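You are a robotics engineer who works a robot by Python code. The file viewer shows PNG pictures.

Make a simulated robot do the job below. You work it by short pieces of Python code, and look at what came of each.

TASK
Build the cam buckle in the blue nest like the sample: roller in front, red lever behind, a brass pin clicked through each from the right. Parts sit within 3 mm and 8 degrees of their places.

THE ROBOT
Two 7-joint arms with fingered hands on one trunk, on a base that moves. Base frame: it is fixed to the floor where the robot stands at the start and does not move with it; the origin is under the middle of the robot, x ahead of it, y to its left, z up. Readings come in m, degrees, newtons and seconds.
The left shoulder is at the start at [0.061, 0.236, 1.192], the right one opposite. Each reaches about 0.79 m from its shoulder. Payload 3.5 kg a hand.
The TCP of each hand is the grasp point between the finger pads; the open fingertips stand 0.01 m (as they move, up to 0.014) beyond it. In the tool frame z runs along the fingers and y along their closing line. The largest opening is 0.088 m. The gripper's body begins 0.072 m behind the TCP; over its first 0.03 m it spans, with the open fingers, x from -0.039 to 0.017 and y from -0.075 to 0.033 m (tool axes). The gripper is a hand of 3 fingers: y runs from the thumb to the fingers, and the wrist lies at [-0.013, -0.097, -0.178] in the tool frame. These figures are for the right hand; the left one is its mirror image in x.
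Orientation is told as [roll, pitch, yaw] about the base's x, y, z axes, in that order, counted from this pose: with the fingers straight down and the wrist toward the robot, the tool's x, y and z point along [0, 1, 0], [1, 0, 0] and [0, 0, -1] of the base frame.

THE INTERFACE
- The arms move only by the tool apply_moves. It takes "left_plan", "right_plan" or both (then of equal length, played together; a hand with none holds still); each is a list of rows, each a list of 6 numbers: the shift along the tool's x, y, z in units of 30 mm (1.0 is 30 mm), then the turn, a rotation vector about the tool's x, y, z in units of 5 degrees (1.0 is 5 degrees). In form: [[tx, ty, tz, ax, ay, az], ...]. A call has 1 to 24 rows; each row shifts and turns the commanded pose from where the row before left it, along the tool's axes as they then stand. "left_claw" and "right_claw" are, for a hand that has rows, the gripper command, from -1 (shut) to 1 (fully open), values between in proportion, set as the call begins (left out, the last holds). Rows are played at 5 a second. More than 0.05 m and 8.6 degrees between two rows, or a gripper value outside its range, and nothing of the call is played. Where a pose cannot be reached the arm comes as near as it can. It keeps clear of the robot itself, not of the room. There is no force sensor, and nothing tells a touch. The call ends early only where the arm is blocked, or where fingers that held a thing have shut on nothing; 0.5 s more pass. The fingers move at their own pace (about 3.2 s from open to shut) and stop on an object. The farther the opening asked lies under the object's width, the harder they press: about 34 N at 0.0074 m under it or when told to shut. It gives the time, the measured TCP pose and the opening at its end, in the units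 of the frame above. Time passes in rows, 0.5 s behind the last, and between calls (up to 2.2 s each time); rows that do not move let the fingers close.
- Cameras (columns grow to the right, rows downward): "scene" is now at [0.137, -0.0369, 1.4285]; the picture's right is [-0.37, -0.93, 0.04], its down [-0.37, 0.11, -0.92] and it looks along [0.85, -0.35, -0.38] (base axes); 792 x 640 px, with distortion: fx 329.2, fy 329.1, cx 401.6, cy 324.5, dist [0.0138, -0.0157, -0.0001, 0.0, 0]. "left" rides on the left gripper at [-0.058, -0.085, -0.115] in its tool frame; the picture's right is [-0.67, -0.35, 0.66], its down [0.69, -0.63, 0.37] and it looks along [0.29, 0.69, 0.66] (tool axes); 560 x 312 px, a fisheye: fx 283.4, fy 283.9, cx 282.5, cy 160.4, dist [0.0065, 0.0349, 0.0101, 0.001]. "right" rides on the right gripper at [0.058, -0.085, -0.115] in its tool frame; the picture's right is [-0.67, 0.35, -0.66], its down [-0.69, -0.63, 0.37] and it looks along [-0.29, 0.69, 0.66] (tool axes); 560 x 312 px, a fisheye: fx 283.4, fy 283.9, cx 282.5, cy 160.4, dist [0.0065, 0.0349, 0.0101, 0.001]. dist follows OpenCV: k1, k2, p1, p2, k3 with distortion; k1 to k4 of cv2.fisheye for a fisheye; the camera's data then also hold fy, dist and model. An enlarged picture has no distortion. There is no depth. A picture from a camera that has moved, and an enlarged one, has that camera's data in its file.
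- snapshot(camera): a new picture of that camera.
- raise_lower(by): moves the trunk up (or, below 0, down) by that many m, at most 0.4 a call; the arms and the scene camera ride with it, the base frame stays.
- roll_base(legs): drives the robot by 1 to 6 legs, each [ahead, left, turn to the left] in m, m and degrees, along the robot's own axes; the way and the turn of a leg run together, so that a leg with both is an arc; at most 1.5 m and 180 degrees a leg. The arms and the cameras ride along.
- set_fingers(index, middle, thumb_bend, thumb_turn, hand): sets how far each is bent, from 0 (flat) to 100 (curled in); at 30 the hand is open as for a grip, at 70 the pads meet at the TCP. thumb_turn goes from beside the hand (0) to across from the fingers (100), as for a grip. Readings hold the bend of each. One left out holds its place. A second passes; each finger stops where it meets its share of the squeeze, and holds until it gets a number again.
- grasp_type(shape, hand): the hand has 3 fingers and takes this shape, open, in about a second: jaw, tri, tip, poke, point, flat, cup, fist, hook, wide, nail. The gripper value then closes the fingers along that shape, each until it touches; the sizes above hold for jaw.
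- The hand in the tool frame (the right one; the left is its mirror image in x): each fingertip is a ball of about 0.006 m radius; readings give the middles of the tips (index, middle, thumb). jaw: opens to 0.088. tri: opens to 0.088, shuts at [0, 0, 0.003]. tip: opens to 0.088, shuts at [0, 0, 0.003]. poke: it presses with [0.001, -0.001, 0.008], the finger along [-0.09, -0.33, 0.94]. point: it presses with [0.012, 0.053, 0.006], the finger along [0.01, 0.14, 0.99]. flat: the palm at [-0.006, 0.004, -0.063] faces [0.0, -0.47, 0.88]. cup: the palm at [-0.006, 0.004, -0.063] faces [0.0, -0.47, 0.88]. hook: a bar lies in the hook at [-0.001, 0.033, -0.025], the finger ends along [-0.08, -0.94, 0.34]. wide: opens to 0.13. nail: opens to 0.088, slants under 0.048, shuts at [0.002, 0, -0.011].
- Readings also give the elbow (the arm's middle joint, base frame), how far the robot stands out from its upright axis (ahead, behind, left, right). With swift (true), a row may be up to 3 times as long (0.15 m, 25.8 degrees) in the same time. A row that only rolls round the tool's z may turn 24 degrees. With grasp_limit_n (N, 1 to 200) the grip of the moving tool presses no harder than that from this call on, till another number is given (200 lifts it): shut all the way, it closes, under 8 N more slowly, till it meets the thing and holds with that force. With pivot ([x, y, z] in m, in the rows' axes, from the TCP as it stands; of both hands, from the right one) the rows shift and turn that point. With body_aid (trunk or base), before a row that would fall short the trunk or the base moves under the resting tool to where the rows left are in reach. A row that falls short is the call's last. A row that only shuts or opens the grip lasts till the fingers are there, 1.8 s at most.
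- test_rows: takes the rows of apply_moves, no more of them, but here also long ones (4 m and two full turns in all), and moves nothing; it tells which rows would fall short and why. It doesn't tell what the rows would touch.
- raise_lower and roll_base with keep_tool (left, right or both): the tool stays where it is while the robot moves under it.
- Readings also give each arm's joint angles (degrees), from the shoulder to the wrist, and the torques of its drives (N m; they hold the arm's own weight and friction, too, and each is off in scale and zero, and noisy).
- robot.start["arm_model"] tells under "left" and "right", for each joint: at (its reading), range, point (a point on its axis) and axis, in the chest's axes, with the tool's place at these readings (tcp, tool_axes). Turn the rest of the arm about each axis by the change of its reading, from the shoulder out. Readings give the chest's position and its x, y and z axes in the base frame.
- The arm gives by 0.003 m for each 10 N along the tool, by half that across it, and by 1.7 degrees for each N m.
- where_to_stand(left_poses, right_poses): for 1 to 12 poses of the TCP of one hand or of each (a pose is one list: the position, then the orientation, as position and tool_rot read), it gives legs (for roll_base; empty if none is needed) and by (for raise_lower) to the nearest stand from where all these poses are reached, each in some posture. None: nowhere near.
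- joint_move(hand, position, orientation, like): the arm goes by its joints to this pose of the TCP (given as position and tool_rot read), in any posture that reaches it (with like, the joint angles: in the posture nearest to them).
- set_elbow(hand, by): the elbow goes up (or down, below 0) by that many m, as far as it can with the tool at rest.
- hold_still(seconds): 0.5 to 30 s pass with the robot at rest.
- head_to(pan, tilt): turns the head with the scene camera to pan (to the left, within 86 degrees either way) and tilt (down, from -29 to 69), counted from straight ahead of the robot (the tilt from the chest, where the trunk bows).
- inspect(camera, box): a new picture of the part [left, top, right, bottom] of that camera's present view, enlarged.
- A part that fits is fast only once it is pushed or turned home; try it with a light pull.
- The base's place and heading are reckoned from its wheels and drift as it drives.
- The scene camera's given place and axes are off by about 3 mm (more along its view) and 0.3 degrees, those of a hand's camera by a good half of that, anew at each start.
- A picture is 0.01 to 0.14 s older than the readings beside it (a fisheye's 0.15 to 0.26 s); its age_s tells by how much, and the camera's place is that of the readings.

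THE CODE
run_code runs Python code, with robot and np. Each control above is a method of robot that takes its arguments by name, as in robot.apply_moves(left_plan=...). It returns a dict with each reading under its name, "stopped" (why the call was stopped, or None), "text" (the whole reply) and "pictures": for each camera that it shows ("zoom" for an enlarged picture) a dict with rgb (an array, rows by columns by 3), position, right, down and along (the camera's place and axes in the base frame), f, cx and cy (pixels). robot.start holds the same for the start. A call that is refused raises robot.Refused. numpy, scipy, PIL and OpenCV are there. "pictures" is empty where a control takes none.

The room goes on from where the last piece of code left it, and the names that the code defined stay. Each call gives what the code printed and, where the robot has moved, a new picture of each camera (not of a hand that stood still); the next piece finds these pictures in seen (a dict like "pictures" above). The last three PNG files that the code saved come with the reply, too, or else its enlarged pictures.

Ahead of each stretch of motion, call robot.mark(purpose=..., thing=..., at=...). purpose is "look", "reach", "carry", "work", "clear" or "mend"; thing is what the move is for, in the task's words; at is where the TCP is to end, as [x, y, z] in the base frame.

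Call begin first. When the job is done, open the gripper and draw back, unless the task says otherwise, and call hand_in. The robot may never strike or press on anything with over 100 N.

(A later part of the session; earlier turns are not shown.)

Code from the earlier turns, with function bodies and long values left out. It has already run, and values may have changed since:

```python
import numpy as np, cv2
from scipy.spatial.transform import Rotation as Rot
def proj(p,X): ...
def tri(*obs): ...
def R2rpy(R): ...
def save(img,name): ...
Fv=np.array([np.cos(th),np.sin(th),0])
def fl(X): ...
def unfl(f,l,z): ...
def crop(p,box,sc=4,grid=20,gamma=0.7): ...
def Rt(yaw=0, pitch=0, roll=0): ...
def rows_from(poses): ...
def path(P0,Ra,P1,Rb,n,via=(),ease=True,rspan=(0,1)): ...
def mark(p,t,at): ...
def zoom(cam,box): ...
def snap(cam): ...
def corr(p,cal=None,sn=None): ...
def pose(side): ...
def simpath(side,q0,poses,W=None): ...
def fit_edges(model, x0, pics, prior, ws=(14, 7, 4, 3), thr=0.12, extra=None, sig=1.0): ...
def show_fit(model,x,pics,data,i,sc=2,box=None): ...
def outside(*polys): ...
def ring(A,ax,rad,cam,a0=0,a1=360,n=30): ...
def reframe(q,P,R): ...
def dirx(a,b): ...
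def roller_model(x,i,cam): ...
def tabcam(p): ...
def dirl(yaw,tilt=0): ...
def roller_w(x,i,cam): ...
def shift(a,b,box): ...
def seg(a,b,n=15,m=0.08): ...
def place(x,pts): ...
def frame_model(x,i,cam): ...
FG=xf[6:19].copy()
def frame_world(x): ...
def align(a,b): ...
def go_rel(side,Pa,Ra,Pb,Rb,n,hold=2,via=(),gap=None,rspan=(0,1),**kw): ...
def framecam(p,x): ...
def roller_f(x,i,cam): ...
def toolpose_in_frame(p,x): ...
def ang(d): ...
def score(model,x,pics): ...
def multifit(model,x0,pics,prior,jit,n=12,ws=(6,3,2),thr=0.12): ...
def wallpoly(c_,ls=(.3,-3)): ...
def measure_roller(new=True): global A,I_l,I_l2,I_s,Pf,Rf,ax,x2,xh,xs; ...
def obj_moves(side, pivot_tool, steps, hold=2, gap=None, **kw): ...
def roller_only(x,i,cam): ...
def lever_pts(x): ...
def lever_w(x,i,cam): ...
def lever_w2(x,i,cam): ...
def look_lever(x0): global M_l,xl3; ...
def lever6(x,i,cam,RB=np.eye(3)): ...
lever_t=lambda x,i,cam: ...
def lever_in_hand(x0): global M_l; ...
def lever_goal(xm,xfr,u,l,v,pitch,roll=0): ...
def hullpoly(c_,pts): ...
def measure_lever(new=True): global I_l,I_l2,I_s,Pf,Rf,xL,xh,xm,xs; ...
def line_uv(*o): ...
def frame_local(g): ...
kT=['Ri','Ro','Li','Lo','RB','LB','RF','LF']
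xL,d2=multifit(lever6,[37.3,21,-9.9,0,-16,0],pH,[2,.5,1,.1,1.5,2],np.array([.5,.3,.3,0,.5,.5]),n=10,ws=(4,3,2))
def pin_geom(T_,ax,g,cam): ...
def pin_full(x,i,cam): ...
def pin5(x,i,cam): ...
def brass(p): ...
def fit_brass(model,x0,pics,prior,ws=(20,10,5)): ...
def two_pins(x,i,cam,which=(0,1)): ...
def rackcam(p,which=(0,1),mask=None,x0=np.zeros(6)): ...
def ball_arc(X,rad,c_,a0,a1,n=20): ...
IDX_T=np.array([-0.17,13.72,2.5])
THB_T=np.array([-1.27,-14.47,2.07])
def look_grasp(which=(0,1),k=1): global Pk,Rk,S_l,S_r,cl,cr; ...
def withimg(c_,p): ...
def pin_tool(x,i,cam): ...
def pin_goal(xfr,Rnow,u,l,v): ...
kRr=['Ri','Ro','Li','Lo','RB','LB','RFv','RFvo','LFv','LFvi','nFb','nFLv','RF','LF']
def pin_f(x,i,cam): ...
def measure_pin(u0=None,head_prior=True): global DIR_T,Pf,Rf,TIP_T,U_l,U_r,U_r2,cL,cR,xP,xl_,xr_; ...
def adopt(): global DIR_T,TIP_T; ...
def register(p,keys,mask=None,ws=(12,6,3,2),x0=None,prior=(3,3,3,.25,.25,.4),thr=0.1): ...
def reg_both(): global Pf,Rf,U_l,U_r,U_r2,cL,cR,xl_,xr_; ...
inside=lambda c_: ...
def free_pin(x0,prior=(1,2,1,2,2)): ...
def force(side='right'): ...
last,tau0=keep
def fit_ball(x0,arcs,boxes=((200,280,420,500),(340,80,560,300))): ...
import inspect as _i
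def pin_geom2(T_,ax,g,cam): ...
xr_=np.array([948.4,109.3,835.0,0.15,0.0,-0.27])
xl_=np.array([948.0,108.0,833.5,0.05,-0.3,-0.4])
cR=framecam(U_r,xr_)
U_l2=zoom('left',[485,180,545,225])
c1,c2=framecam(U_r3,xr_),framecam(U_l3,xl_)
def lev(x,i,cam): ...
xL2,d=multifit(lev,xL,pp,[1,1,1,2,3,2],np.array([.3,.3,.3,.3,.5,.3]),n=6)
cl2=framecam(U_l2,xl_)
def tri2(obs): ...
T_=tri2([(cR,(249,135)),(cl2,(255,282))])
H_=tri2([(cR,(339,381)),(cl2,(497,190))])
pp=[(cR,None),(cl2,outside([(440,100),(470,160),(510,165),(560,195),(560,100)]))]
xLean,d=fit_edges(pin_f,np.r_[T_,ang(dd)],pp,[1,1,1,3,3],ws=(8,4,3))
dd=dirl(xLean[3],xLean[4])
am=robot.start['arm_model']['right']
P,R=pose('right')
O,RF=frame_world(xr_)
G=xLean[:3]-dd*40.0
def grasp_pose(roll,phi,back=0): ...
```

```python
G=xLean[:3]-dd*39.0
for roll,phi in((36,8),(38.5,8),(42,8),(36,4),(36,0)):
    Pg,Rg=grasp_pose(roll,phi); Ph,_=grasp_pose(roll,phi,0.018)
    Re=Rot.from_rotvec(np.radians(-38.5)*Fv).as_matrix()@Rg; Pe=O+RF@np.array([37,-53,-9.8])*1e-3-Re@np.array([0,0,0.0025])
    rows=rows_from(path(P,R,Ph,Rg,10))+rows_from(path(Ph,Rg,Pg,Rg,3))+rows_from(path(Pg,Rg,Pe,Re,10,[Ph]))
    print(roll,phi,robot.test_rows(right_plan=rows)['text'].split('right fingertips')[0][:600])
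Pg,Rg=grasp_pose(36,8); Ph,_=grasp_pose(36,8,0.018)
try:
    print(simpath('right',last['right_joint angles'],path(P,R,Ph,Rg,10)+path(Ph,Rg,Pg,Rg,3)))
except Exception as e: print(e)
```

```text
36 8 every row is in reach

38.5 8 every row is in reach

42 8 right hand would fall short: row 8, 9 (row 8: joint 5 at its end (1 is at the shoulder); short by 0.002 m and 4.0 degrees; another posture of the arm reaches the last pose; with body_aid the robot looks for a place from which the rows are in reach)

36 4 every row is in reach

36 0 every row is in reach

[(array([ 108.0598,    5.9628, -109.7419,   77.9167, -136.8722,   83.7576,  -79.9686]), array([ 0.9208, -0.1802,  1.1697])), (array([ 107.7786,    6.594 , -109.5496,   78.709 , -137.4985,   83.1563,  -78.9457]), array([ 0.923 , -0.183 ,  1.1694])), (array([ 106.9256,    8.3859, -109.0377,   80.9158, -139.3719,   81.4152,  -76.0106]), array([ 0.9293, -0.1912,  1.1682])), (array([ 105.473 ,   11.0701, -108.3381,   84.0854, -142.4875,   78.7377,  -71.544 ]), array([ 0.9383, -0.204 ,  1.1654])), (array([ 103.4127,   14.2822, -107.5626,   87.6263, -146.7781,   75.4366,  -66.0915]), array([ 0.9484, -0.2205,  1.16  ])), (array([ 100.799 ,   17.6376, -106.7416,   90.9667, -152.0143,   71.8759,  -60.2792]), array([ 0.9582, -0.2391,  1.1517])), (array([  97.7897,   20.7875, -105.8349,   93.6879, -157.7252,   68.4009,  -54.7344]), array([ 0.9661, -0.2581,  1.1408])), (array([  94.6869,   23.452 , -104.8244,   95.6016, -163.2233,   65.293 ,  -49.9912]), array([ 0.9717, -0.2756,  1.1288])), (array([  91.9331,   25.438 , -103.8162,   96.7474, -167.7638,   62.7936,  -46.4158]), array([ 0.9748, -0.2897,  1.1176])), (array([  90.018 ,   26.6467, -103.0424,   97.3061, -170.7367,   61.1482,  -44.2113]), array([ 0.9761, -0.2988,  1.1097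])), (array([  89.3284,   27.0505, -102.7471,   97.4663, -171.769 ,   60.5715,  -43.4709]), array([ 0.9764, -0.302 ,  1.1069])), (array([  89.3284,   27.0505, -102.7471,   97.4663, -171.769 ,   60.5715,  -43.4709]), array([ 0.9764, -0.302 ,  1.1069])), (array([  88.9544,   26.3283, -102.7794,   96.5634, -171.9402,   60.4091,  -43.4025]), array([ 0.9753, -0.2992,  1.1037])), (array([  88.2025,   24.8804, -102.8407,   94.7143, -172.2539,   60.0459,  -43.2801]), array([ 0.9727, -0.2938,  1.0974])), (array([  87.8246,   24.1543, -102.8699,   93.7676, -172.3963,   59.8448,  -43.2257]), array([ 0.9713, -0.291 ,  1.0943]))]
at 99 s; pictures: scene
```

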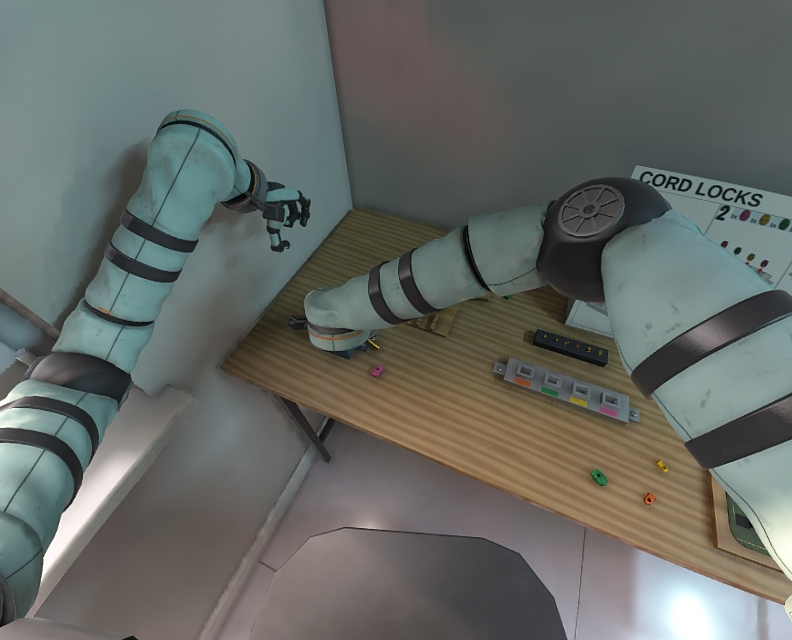

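```python
Pg,Rg=grasp_pose(33,2); Ph,_=grasp_pose(33,2,0.016)
Re=Rot.from_rotvec(np.radians(-41)*Fv).as_matrix()@Rg; Pe=O+RF@np.array([37,-53,-9.8])*1e-3-Re@np.array([0,0,0.0025])
rows=rows_from(path(P,R,Ph,Rg,9))+rows_from(path(Ph,Rg,Pg,Rg,3))+rows_from(path(Pg,Rg,Pe,Re,10,[Ph]))+rows_from(path(Pe,Re,Pe+unfl(0,.04,0),Re,2))
t_=robot.test_rows(right_plan=rows)['text']; print(t_)
if t_.startswith('every'):
    mark('mend','brass pin (rear)',Pg)
    go_rel('right',P,R,Ph,Rg,9,gap=0.014)
```

```text
right hand would fall short: row 23 (row 23: the arm would meet the robot's body; short by 0.01 m and 0.0 degrees; another posture of the arm reaches the last pose; with body_aid the robot looks for a place from which the rows are in reach)
right fingertips at the last pose, as now bent (base frame): [[0.923, -0.364, 0.825], [0.921, -0.364, 0.878], [0.916, -0.362, 0.827]]
at 99 s; pictures: scene
```

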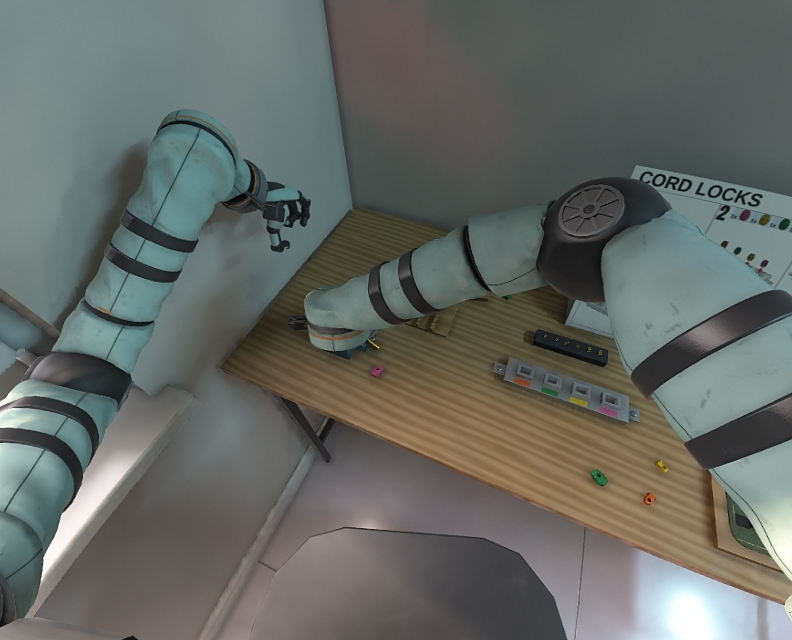

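```python
def ok(rows):
    t_=robot.test_rows(right_plan=rows)['text']; return 'ok' if t_.startswith('every') else t_.split('; another')[0].split('right fingertips')[0][28:200]
for roll,phi in((36,4),):
  for r2 in(0,-2.5,-5,-8):
    for p2 in(-10,0,8):
        Pg,Rg=grasp_pose(roll,phi); Ph,_=grasp_pose(roll,phi,0.016)
        Re=grasp_pose(r2,p2)[1]; Pe=O+RF@np.array([37,-50,-9.8])*1e-3-Re@np.array([0,0,0.0025])
        rows=rows_from(path(P,R,Ph,Rg,7))+rows_from(path(Ph,Rg,Pg,Rg,1))+rows_from(path(Pg,Rg,Pe,Re,8,[Ph]))+rows_from(path(Pe,Re,Pe+unfl(0,.048,0),Re,8,ease=False))
        print(r2,p2,ok(rows))
```

```text
0 -10  row 14 (row 14: the arm would meet the robot's body; short by 0.005 m and 5.0 degrees
0 0 ok
0 8 ok
-2.5 -10  row 14 (row 14: the arm would meet the robot's body; short by 0.005 m and 5.0 degrees
-2.5 0  row 23 (row 23: the arm would meet the robot's body; short by 0.004 m and 0.0 degrees
-2.5 8  row 21 (row 21: the arm would meet the robot's body; short by 0.006 m and 0.0 degrees
-5 -10  row 14 (row 14: the arm would meet the robot's body; short by 0.006 m and 7.0 degrees
-5 0 ok
-5 8  row 20 (row 20: the arm would meet the robot's body; short by 0.007 m and 0.0 degrees
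-8 -10  row 7, 8, 9, 14 (row 7: joint 5 at its end (1 is at the shoulder); short by 0.002 m and 4.0 degrees
-8 0 ok
-8 8 ok
at 99 s; pictures: scene
```

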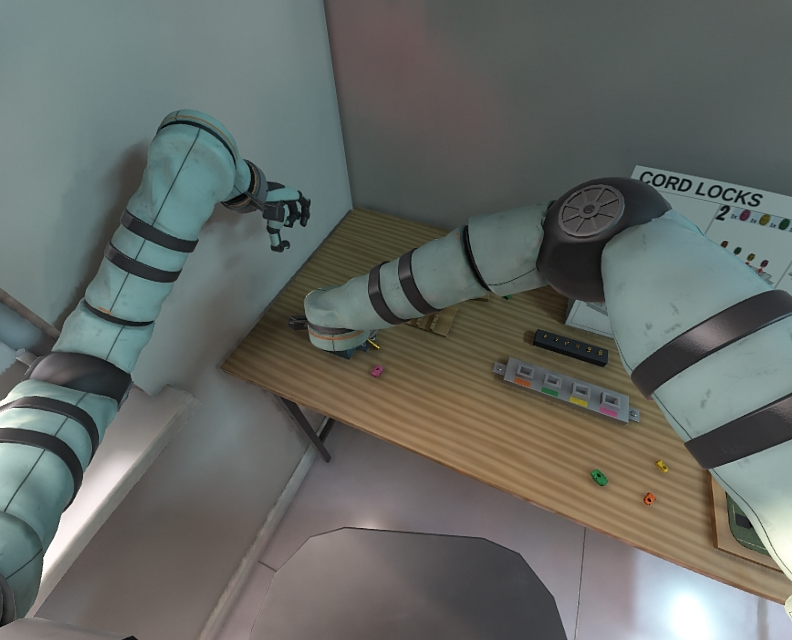

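```python
Pg,Rg=grasp_pose(36,4); Ph,_=grasp_pose(36,4,0.016)
rows=rows_from(path(P,R,Ph,Rg,10))+rows_from(path(Ph,Rg,Pg,Rg,3))
t_=ok(rows); print(t_)
if t_=='ok':
    mark('mend','brass pin (rear)',Pg)
    go_rel('right',P,R,Ph,Rg,10,gap=0.014)
```

```text
ok
move by [  1.8074  -7.9289 -20.1364] turn [36.0146  4.3949  1.3296]
t 101.8 stopped None | pose [0.9873 0.0577 0.8119] [32.53  3.4   1.91] | read [0.9864 0.0587 0.8119] [32.6, 3.4, -25.1]
  gap 0.0131 bend [62.0, 93.0, 64.0, 100.0] tips [[-0.0004, 0.0141, 0.0038], [-0.0069, -0.0027, -0.0388], [0.0002, -0.014, 0.0021]]
  q [117.9, 8.0, -134.8, 96.5, -164.1, 48.9, -0.7] tau [13.21, 5.42, 2.68, -1.65, -0.17, 0.47, -0.02] elbow [ 0.9175 -0.191   1.2168] chest [0.4179, -0.4041, 1.1411]
at 102 s; pictures: scene, right
```

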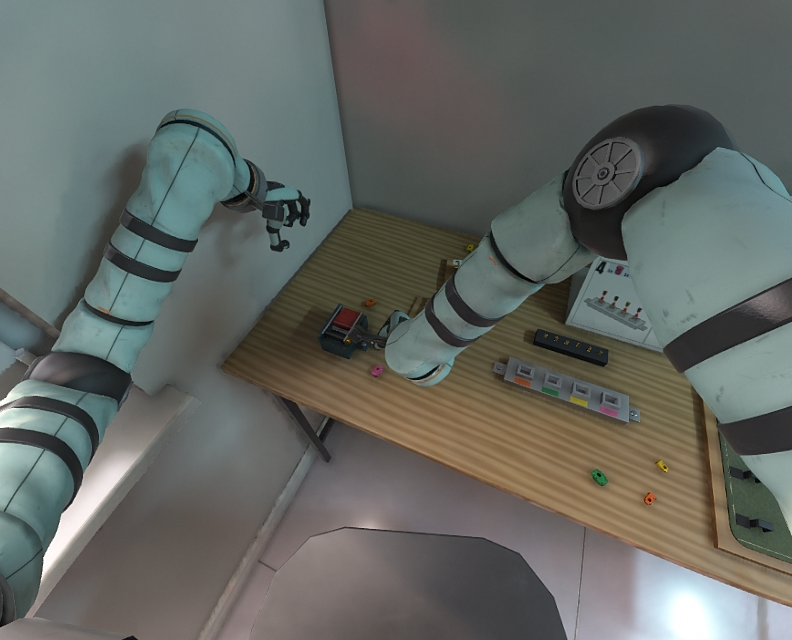

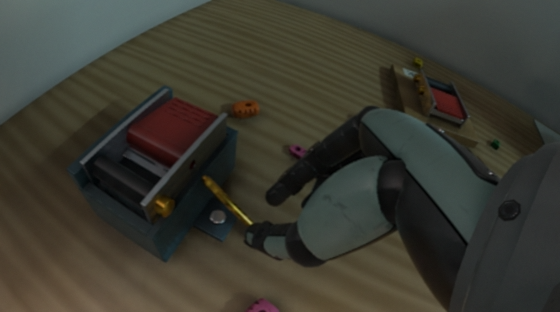

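```python
print(last['text'])
Z1=zoom('right',[175,145,215,185]); Z2=zoom('scene',[340,315,366,341]); Z3=zoom('right',[70,80,250,260])
save(np.hstack([crop(Z1,(0,0,560,560),1.4,40,0.5),crop(Z2,(0,0,Z2['rgb'].shape[1],Z2['rgb'].shape[0]),784/Z2['rgb'].shape[0],40,0.5)]),'a.png')
Z4=zoom('right',[385,55,470,140])
save(np.hstack([crop(Z3,(0,0,560,560),1.4,0,0.6),crop(Z4,(0,0,560,560),1.4,0,0.6)]),'b.png')
print(kRr,kT,frame_local(FG).keys(),FG)
```

```text
time_s: 101.8
left_position: [1.0107, -0.2737, 0.9784]
left_tool_rot: [-0.3, -0.1, -23.1]
left_finger_gap: 0.0445
left_shape: nail
left_bend: [56.0, 93.0, 38.0, 100.0]
left_fingertips: [[0.0002, 0.0284, -0.0107], [0.0075, -0.0032, -0.04], [-0.0012, -0.0298, -0.0109]]
left_joint angles: [52.3, 39.5, -13.2, 100.7, 80.1, -113.4, 57.0]
left_joint torques: [11.75, 4.69, 2.61, 3.32, 0.12, -0.13, -0.08]
left_elbow: [0.7454, -0.0652, 0.9965]
right_position: [0.9056, -0.3955, 0.8119]
right_tool_rot: [32.6, 3.4, -25.1]
right_finger_gap: 0.0131
right_shape: tip
right_bend: [62.0, 93.0, 64.0, 100.0]
right_fingertips: [[-0.0004, 0.0141, 0.0038], [-0.0069, -0.0027, -0.0388], [0.0002, -0.014, 0.0021]]
right_joint angles: [117.9, 8.0, -134.8, 96.5, -164.1, 48.9, -0.7]
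right_joint torques: [13.21, 5.42, 2.68, -1.65, -0.17, 0.47, -0.02]
right_elbow: [0.7308, -0.5867, 1.2168]
right joints allow a turn about the tool's z of: [360.0, 0.0]
trunk travel left (down, up): [-0.219, 0.235]
robot x, y, heading: [0.3993, -0.4021, -8.6]
stands out: [0.641, 0.255, 0.463, 0.308]
chest position: [0.4179, -0.4041, 1.1411]
chest axes: [[0.9774, -0.1487, -0.1504], [0.1502, 0.9886, -0.0013], [0.1489, -0.0213, 0.9886]]
head pan, tilt: [4.1, 45.0]
['Ri', 'Ro', 'Li', 'Lo', 'RB', 'LB', 'RFv', 'RFvo', 'LFv', 'LFvi', 'nFb', 'nFLv', 'RF', 'LF'] ['Ri', 'Ro', 'Li', 'Lo', 'RB', 'LB', 'RF', 'LF'] dict_keys(['Ri', 'Ro', 'Li', 'Lo', 'RFv', 'RFvo', 'LFv', 'LFvi', 'RB', 'LB', 'RBv', 'hF', 'hB', 'hFL', 'hBL', 'nFb', 'nRb1', 'nRb2', 'nFLv', 'nBRv', 'nBt', 'RF', 'LF']) [ 42.1278   3.0756  72.8745   8.8299  36.9763  -9.6525   3.0412  -6.6715  -7.7852  52.2051  78.8534 -10.4834 -52.7885]
at 102 s; pictures: a.png, b.png
```

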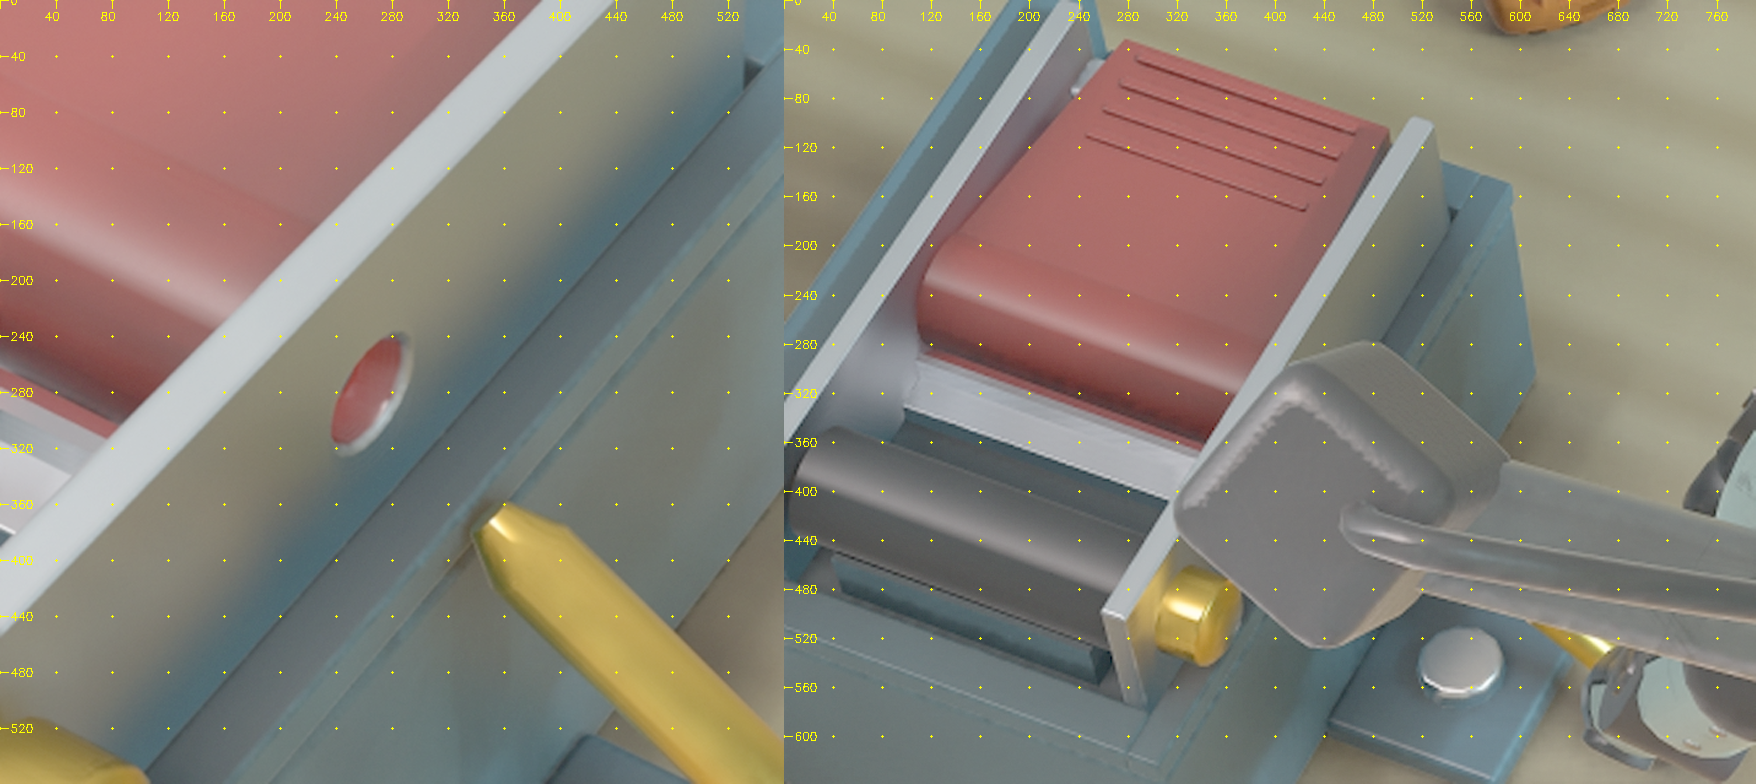

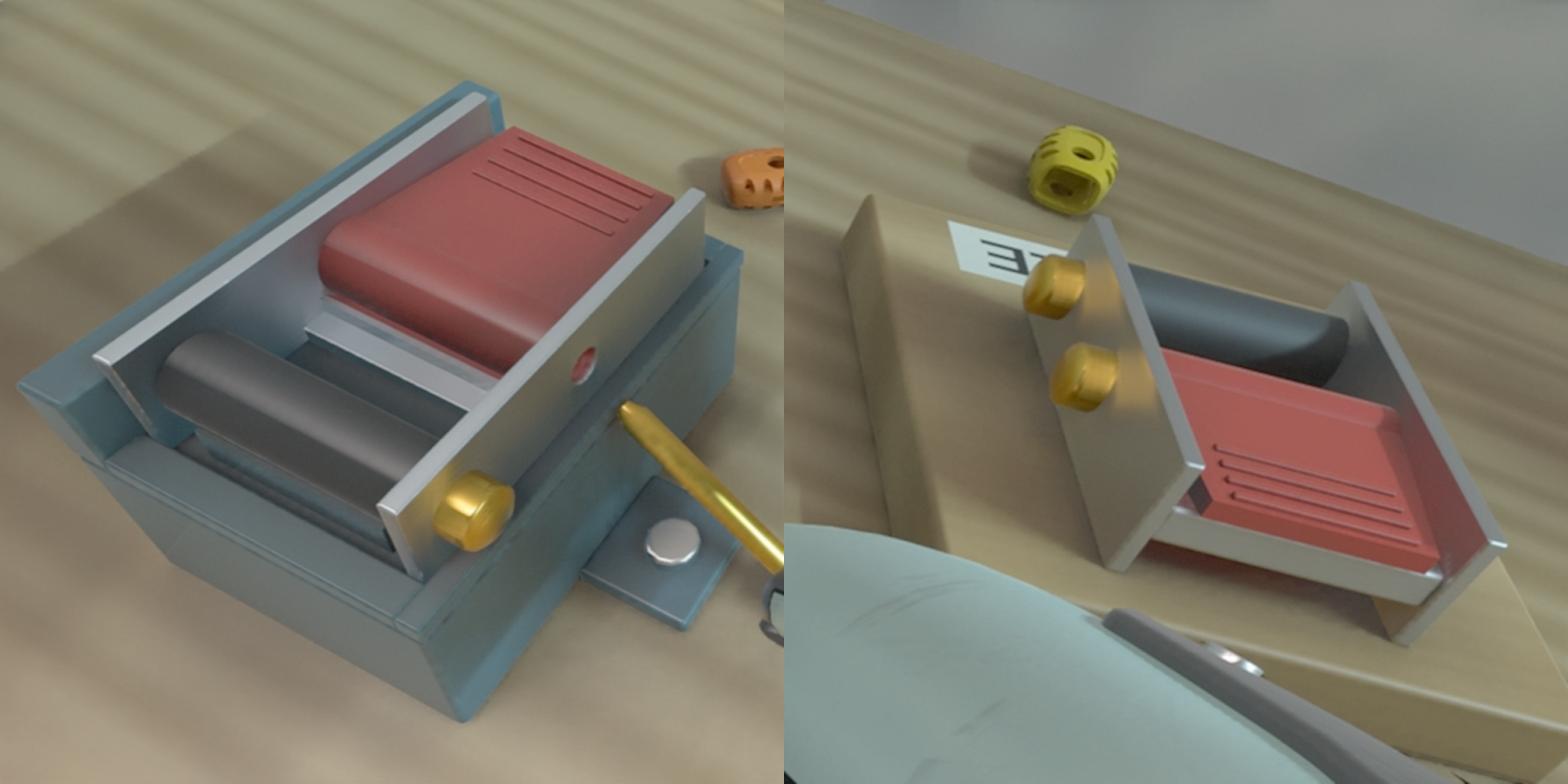

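```python
kS=['Ri','Ro','Li','Lo','RB','LB','RF','LF','RFvo','RBv','LFv','nFb','nRb1','nRb2','nFLv','nBRv']
xr_=register(Z3,kS,x0=np.array([948.4,108.5,835.5,0.1,-0.1,-0.35]),prior=(3,3,3,.3,.3,.4),ws=(14,7,3,2)); i1=register.show(1.4)
U_l=zoom('left',[425,160,560,295]); xl_=register(U_l,kT,x0=xl_,prior=(3,3,3,.15,.15,.3),ws=(12,6,3,2)); i2=register.show(1.4); save(np.hstack([i1,i2]),'a.png')
cz=framecam(Z1,xr_); c3=framecam(Z3,xr_); cL=framecam(U_l,xl_)
def holem(x,i,cam):
    t=np.linspace(0,2*np.pi,50); return [np.stack([x[0]+x[2]*np.cos(t),np.full(50,-3.08),x[1]+x[2]*np.sin(t)],1)*1e-3]
xh_,d=fit_edges(holem,[37,-9.65,3.04],[(cz,None)],[1,1,.3],ws=(5,3,2))
i1=show_fit(holem,xh_,[(cz,None)],d,0,4,(170,190,366,386))
pp=[(c3,outside(hullpoly(c3,np.array([[u,l,v] for u in(-.3,73) for l in(0.5,-3.4) for v in(.2,-14)])*1e-3))),(cL,None)]
xL3,d=multifit(lev,xL2,pp,[1,1,1,2,3,2],np.array([.3,.3,.3,.3,.5,.3]),n=6)
save(np.hstack([i1,show_fit(lev,xL3,pp,d,0,2.8,(210,60,490,340))]),'b.png')
Pf,Rf=toolpose_in_frame(Z3,xr_); print(Pf*1e3,Rf)
```

```text
best 105.1 [948.46 107.46 834.52  -0.05  -0.21  -0.36]
best 72.5 [948.08 108.45 833.08   0.06  -0.26  -0.4 ]
fit [37.06 -9.8   3.4 ] sd [0.03 0.03 0.02] n 50 med 0.17
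best 65.7 [ 37.34  21.15 -10.13  -0.27 -15.18  -0.49]
[ 39.1096 -49.4543 -22.836 ] [[ 0.0003  0.9972 -0.0743]
 [ 0.8432  0.0396  0.5361]
 [ 0.5376 -0.0628 -0.8409]]
at 102 s; pictures: a.png, b.png
```

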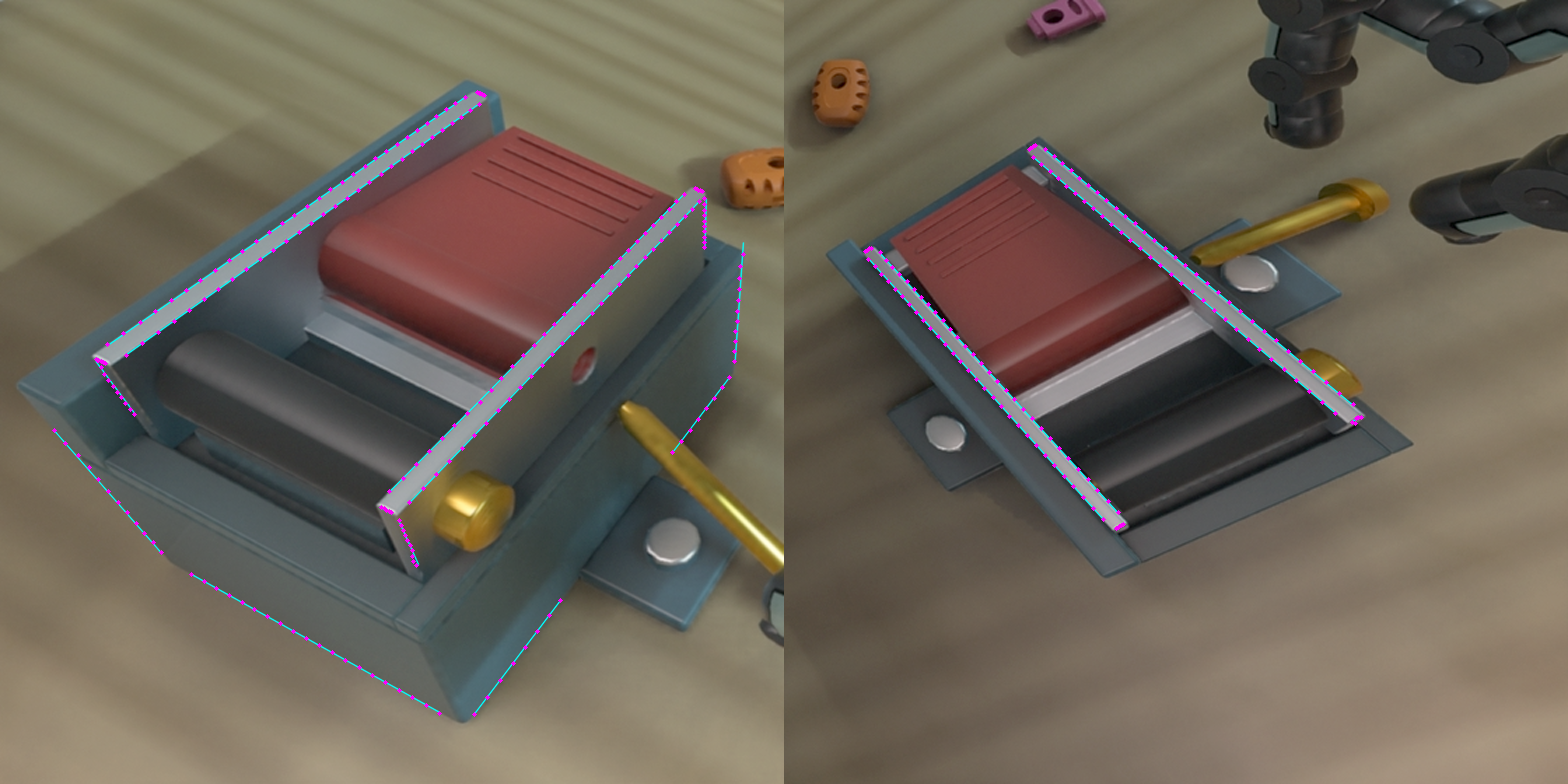

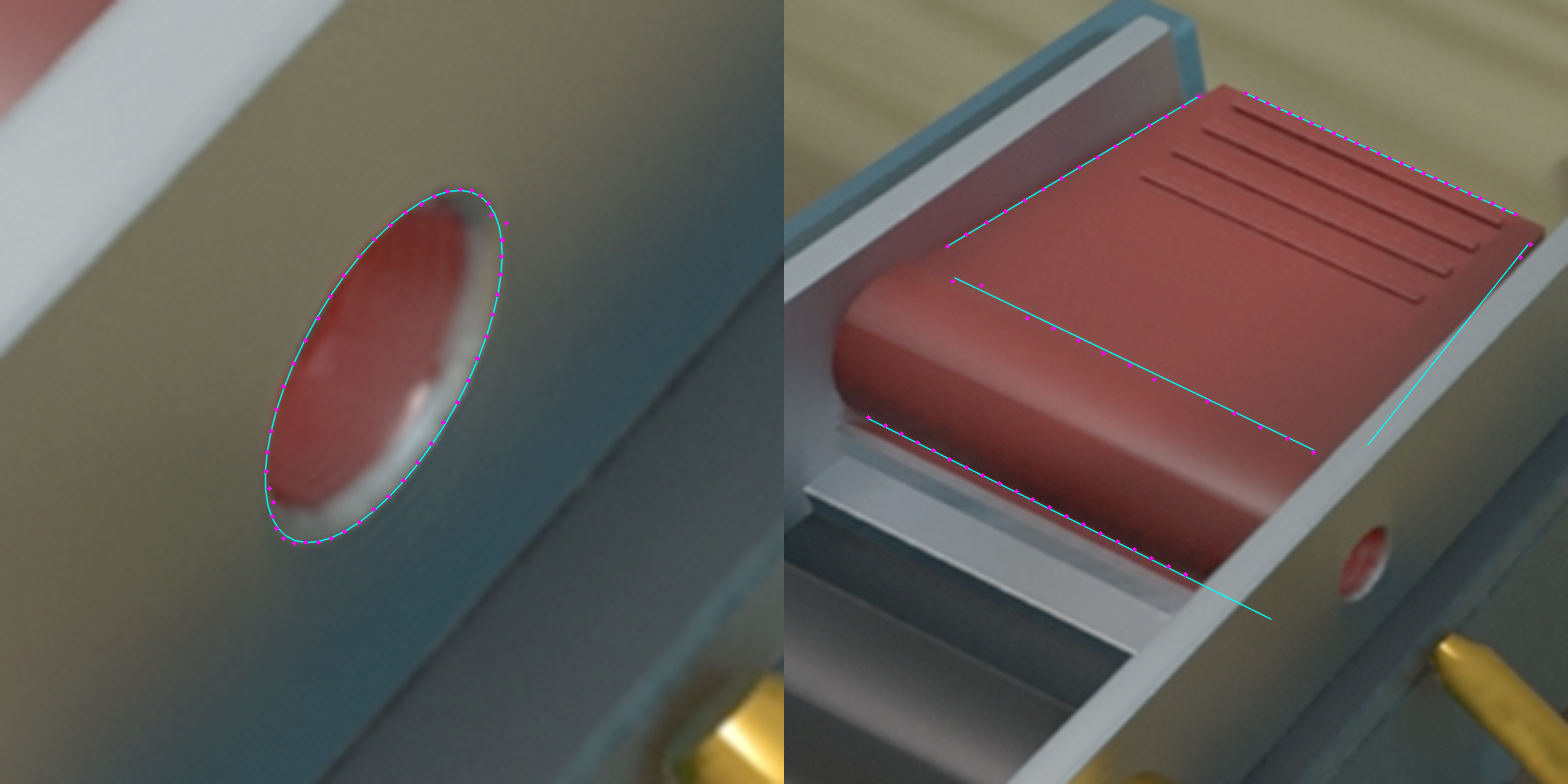

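```python
import re,ast
def tips_after(rows):
    t_=robot.test_rows(right_plan=rows)['text']; return np.array(ast.literal_eval(t_.split('(base frame): ')[-1].strip())),t_[:150]
def cmd_pose():
    a,_=tips_after([[0.]*6]); b,t1=tips_after([[0,0,-20.,0,0,0]]); c,t2=tips_after([[-20.,0,0,0,0,0]])
    z=(a-b).mean(0)/0.6; x=(a-c).mean(0)/0.6; Rc=np.stack([x,np.cross(z,x),z],1); u_,_,v_=np.linalg.svd(Rc); Rc=u_@v_
    Pc=(a-np.array(last['right_fingertips'])@Rc.T).mean(0); print(np.linalg.norm(z),fl(Pc),R2rpy(Rc)); return Pc,Rc
Pc,Rc=cmd_pose()
U_r=zoom('right',[190,140,310,260]); cR=framecam(U_r,xr_)
U_l2=zoom('left',[485,155,560,230]); cl2=framecam(U_l2,xl_)
def balls(arcsI,arcsT,cams):
    out=[]; ims=[]
    m=lambda x,i,cam:[ball_arc(x[:3]*1e-3,x[6]*1e-3,cams[i],*arcsI[i]),ball_arc(x[3:6]*1e-3,x[7]*1e-3,cams[i],*arcsT[i])]
    x0=np.r_[Pf*1e3+Rf@IDX_T,Pf*1e3+Rf@THB_T,6,6]; pics=[(c_,None) for c_ in cams]
    x,d=fit_edges(m,x0,pics,[1.5]*6+[.2,.2],ws=(10,6,3,2)); print('rigid',x0.round(2)); print('in tool',Rf.T@(x[:3]-Pf*1e3),Rf.T@(x[3:6]-Pf*1e3))
    save(np.hstack([show_fit(m,x,pics,d,i,1.4) for i in range(2)]),'c.png'); return x
xb=balls([(40,215),(20,130)],[(160,215),(110,260)],[cR,cl2])
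pp=[(cR,outside([(255,400),(300,370),(560,370),(560,560),(255,560)])),(cl2,None)]
xLean2,d=fit_edges(pin_f,xLean,pp,[1,1,1,3,3],ws=(6,4,3))
save(np.hstack([show_fit(pin_f,xLean2,pp,d,0,1.25),show_fit(pin_f,xLean2,pp,d,1,1.25)]),'a.png')
```

```text
0.9999841048119431 [0.9883 0.0584 0.812 ] [ 32.8192   3.4154 -25.2109]
fit [ 52.48 -47.95 -25.62  25.4  -50.67 -26.11   5.7    6.16] sd [0.11 0.05 0.16 0.06 0.12 0.21 0.08 0.1 ] n 79 med 0.27
rigid [ 52.61 -47.71 -25.89  24.53 -49.99 -24.35   6.     6.  ]
in tool [-0.2262 13.5715  2.1562] [ -2.7906 -13.5167   3.1182]
fit [ 37.85  -8.38 -16.48   0.1   38.51] sd [0.06 0.07 0.13 0.11 0.14] n 187 med 0.57
at 102 s; pictures: scene, c.png, a.png
```

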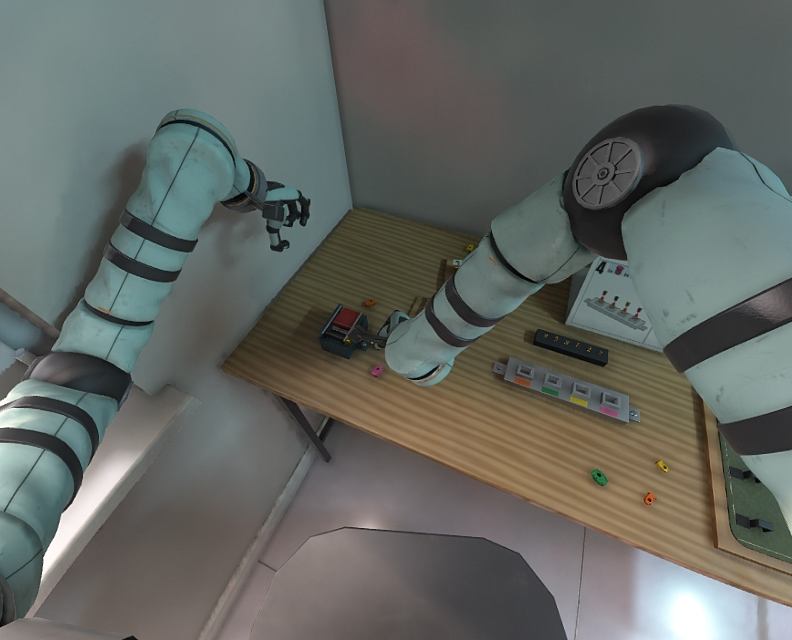

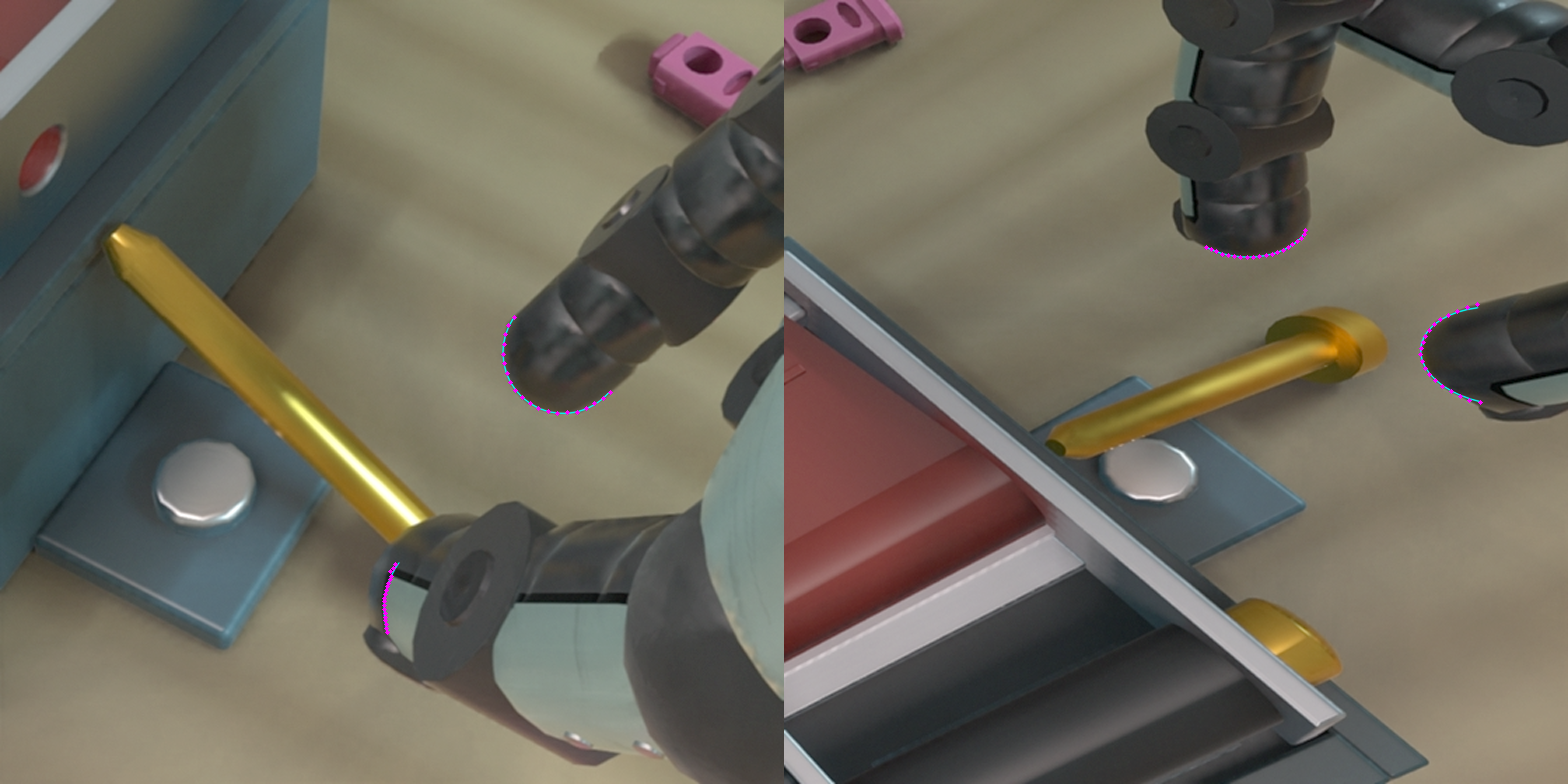

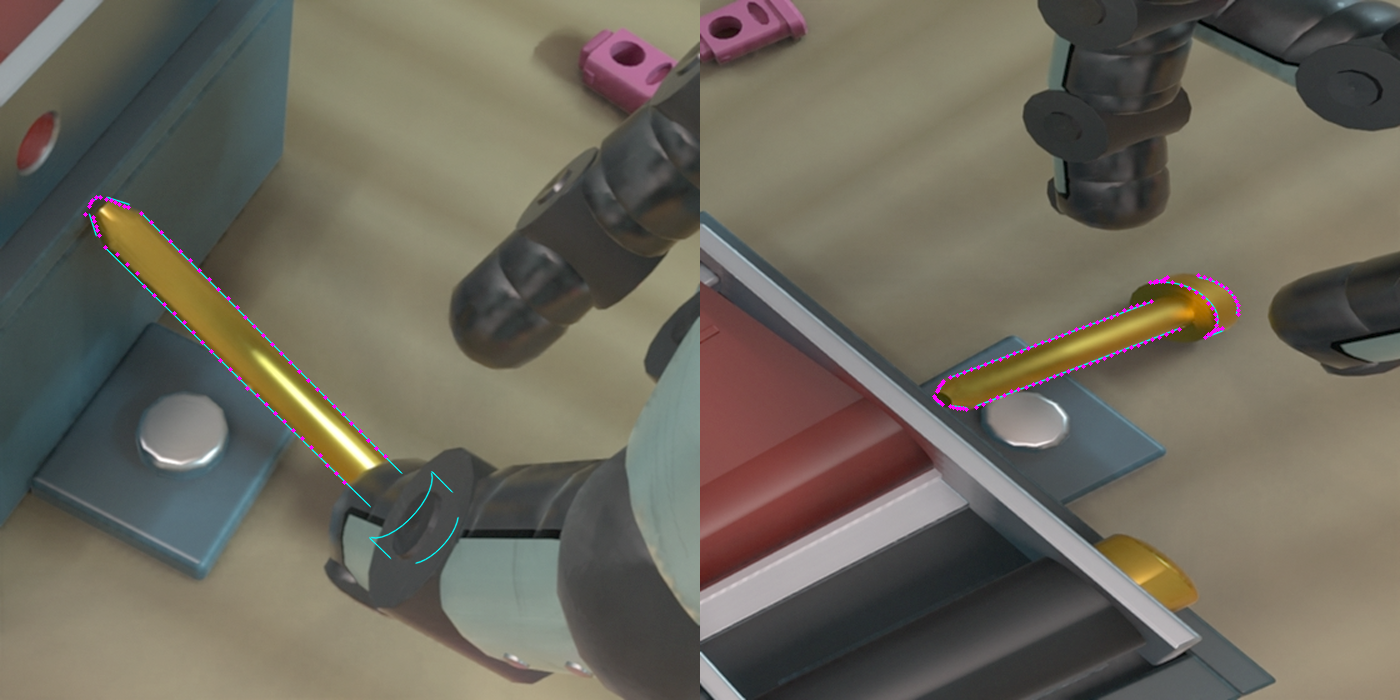

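```python
dd=dirl(0,38.5); G=np.array([37.84,-8.35,-16.6])-dd*38.5; PIN_T=np.array([-0.3,-1.0,2.1])
dlt=G-(Pf*1e3+Rf@PIN_T); print(dlt)
O,RF=frame_world(xr_); dw=fl(RF@dlt)
P,R=pose('right'); mark('mend','brass pin (rear)',P+RF@dlt*1e-3)
obj_moves('right',PIN_T*1e-3,[(4,dw[0],dw[1],dw[2],0,0,-1.0)])
def reg_roll():
    global xr_,xl_,Pf,Rf,cR,cl2,Z3,U_l,U_r,U_l2,cL
    pr=snap('right'); O,RF=frame_world(xr_)
    uv=proj(corr(pr),[O+RF@np.array([u,l,v])*1e-3 for u in(-7,79) for l in(-8,53) for v in(0,-53)]); a=uv.min(0)-4; b=uv.max(0)+4; S_=min(max(b-a),300); a=np.clip(a,0,[560-S_,312-S_])
    Z3=zoom('right',[a[0],a[1],a[0]+S_,a[1]+S_])
    xr_=register(Z3,kS,x0=np.array([948.4,108.0,835.0,0.0,-0.15,-0.35]),prior=(3,3,3,.3,.3,.4),ws=(14,7,3,2)); i1=register.show(1.25)
    U_l=zoom('left',[425,160,560,295]); xl_=register(U_l,kT,x0=xl_,prior=(3,3,3,.15,.15,.3),ws=(12,6,3,2)); i2=register.show(1.25); save(np.hstack([i1,i2]),'a.png')
    Pf,Rf=toolpose_in_frame(Z3,xr_); cL=framecam(U_l,xl_)
    U_r=zoom('right',[190,140,310,260]); cR=framecam(U_r,xr_)
    U_l2=zoom('left',[485,155,560,230]); cl2=framecam(U_l2,xl_)
reg_roll()
xb=balls([(40,215),(20,130)],[(160,200),(110,260)],[cR,cl2])
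pp=[(cR,outside([(255,400),(300,360),(560,330),(560,560),(255,560)])),(cl2,None)]
xLean2,d=fit_edges(pin_f,xLean2,pp,[1,1,1,3,3],ws=(6,4,3))
save(np.hstack([show_fit(pin_f,xLean2,pp,d,0,1.25),show_fit(pin_f,xLean2,pp,d,1,1.25)]),'b.png')
dd=dirl(xLean2[3],xLean2[4]); print('shaft point in tool',Rf.T@(xLean2[:3]-dd*38.5-Pf*1e3),Rf.T@dd)
```

```text
[ -0.1163  10.1406 -15.8665]
t 103.5 stopped None | pose [0.9888 0.0689 0.797 ] [31.69  3.46  1.78] | read [0.9888 0.0693 0.7958] [31.8, 3.4, -25.3]
  gap 0.0131 bend [62.0, 93.0, 64.0, 100.0] tips [[-0.0004, 0.0141, 0.0038], [-0.0069, -0.0027, -0.0388], [0.0002, -0.014, 0.0021]]
  q [112.0, 8.8, -130.2, 91.8, -162.0, 51.0, -10.7] tau [13.36, 5.03, 3.1, -1.37, -0.3, 0.38, 0.05] elbow [ 0.9284 -0.1974  1.1873] chest [0.418, -0.4041, 1.1412]
best 109.4 [949.4  107.57 835.23  -0.05  -0.16  -0.24]
best 67.3 [947.8  108.74 833.4    0.09  -0.32  -0.38]
fit [ 53.04 -36.97 -41.26  25.98 -39.4  -42.53   5.71   5.97] sd [0.12 0.05 0.19 0.06 0.12 0.27 0.09 0.09] n 80 med 0.27
rigid [ 52.98 -36.78 -41.49  24.89 -38.93 -39.92   6.     6.  ]
in tool [-0.2094 13.7539  2.2008] [ -3.0297 -13.2356   3.9583]
fit [ 38.2   -8.35 -17.08  -0.15  38.41] sd [0.06 0.07 0.13 0.12 0.15] n 184 med 0.64
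shaft point in tool [-1.4382 -1.1852  2.2512] [ 0.9931 -0.0096 -0.1169]
at 103 s; pictures: scene, right, a.png, c.png, b.png
```

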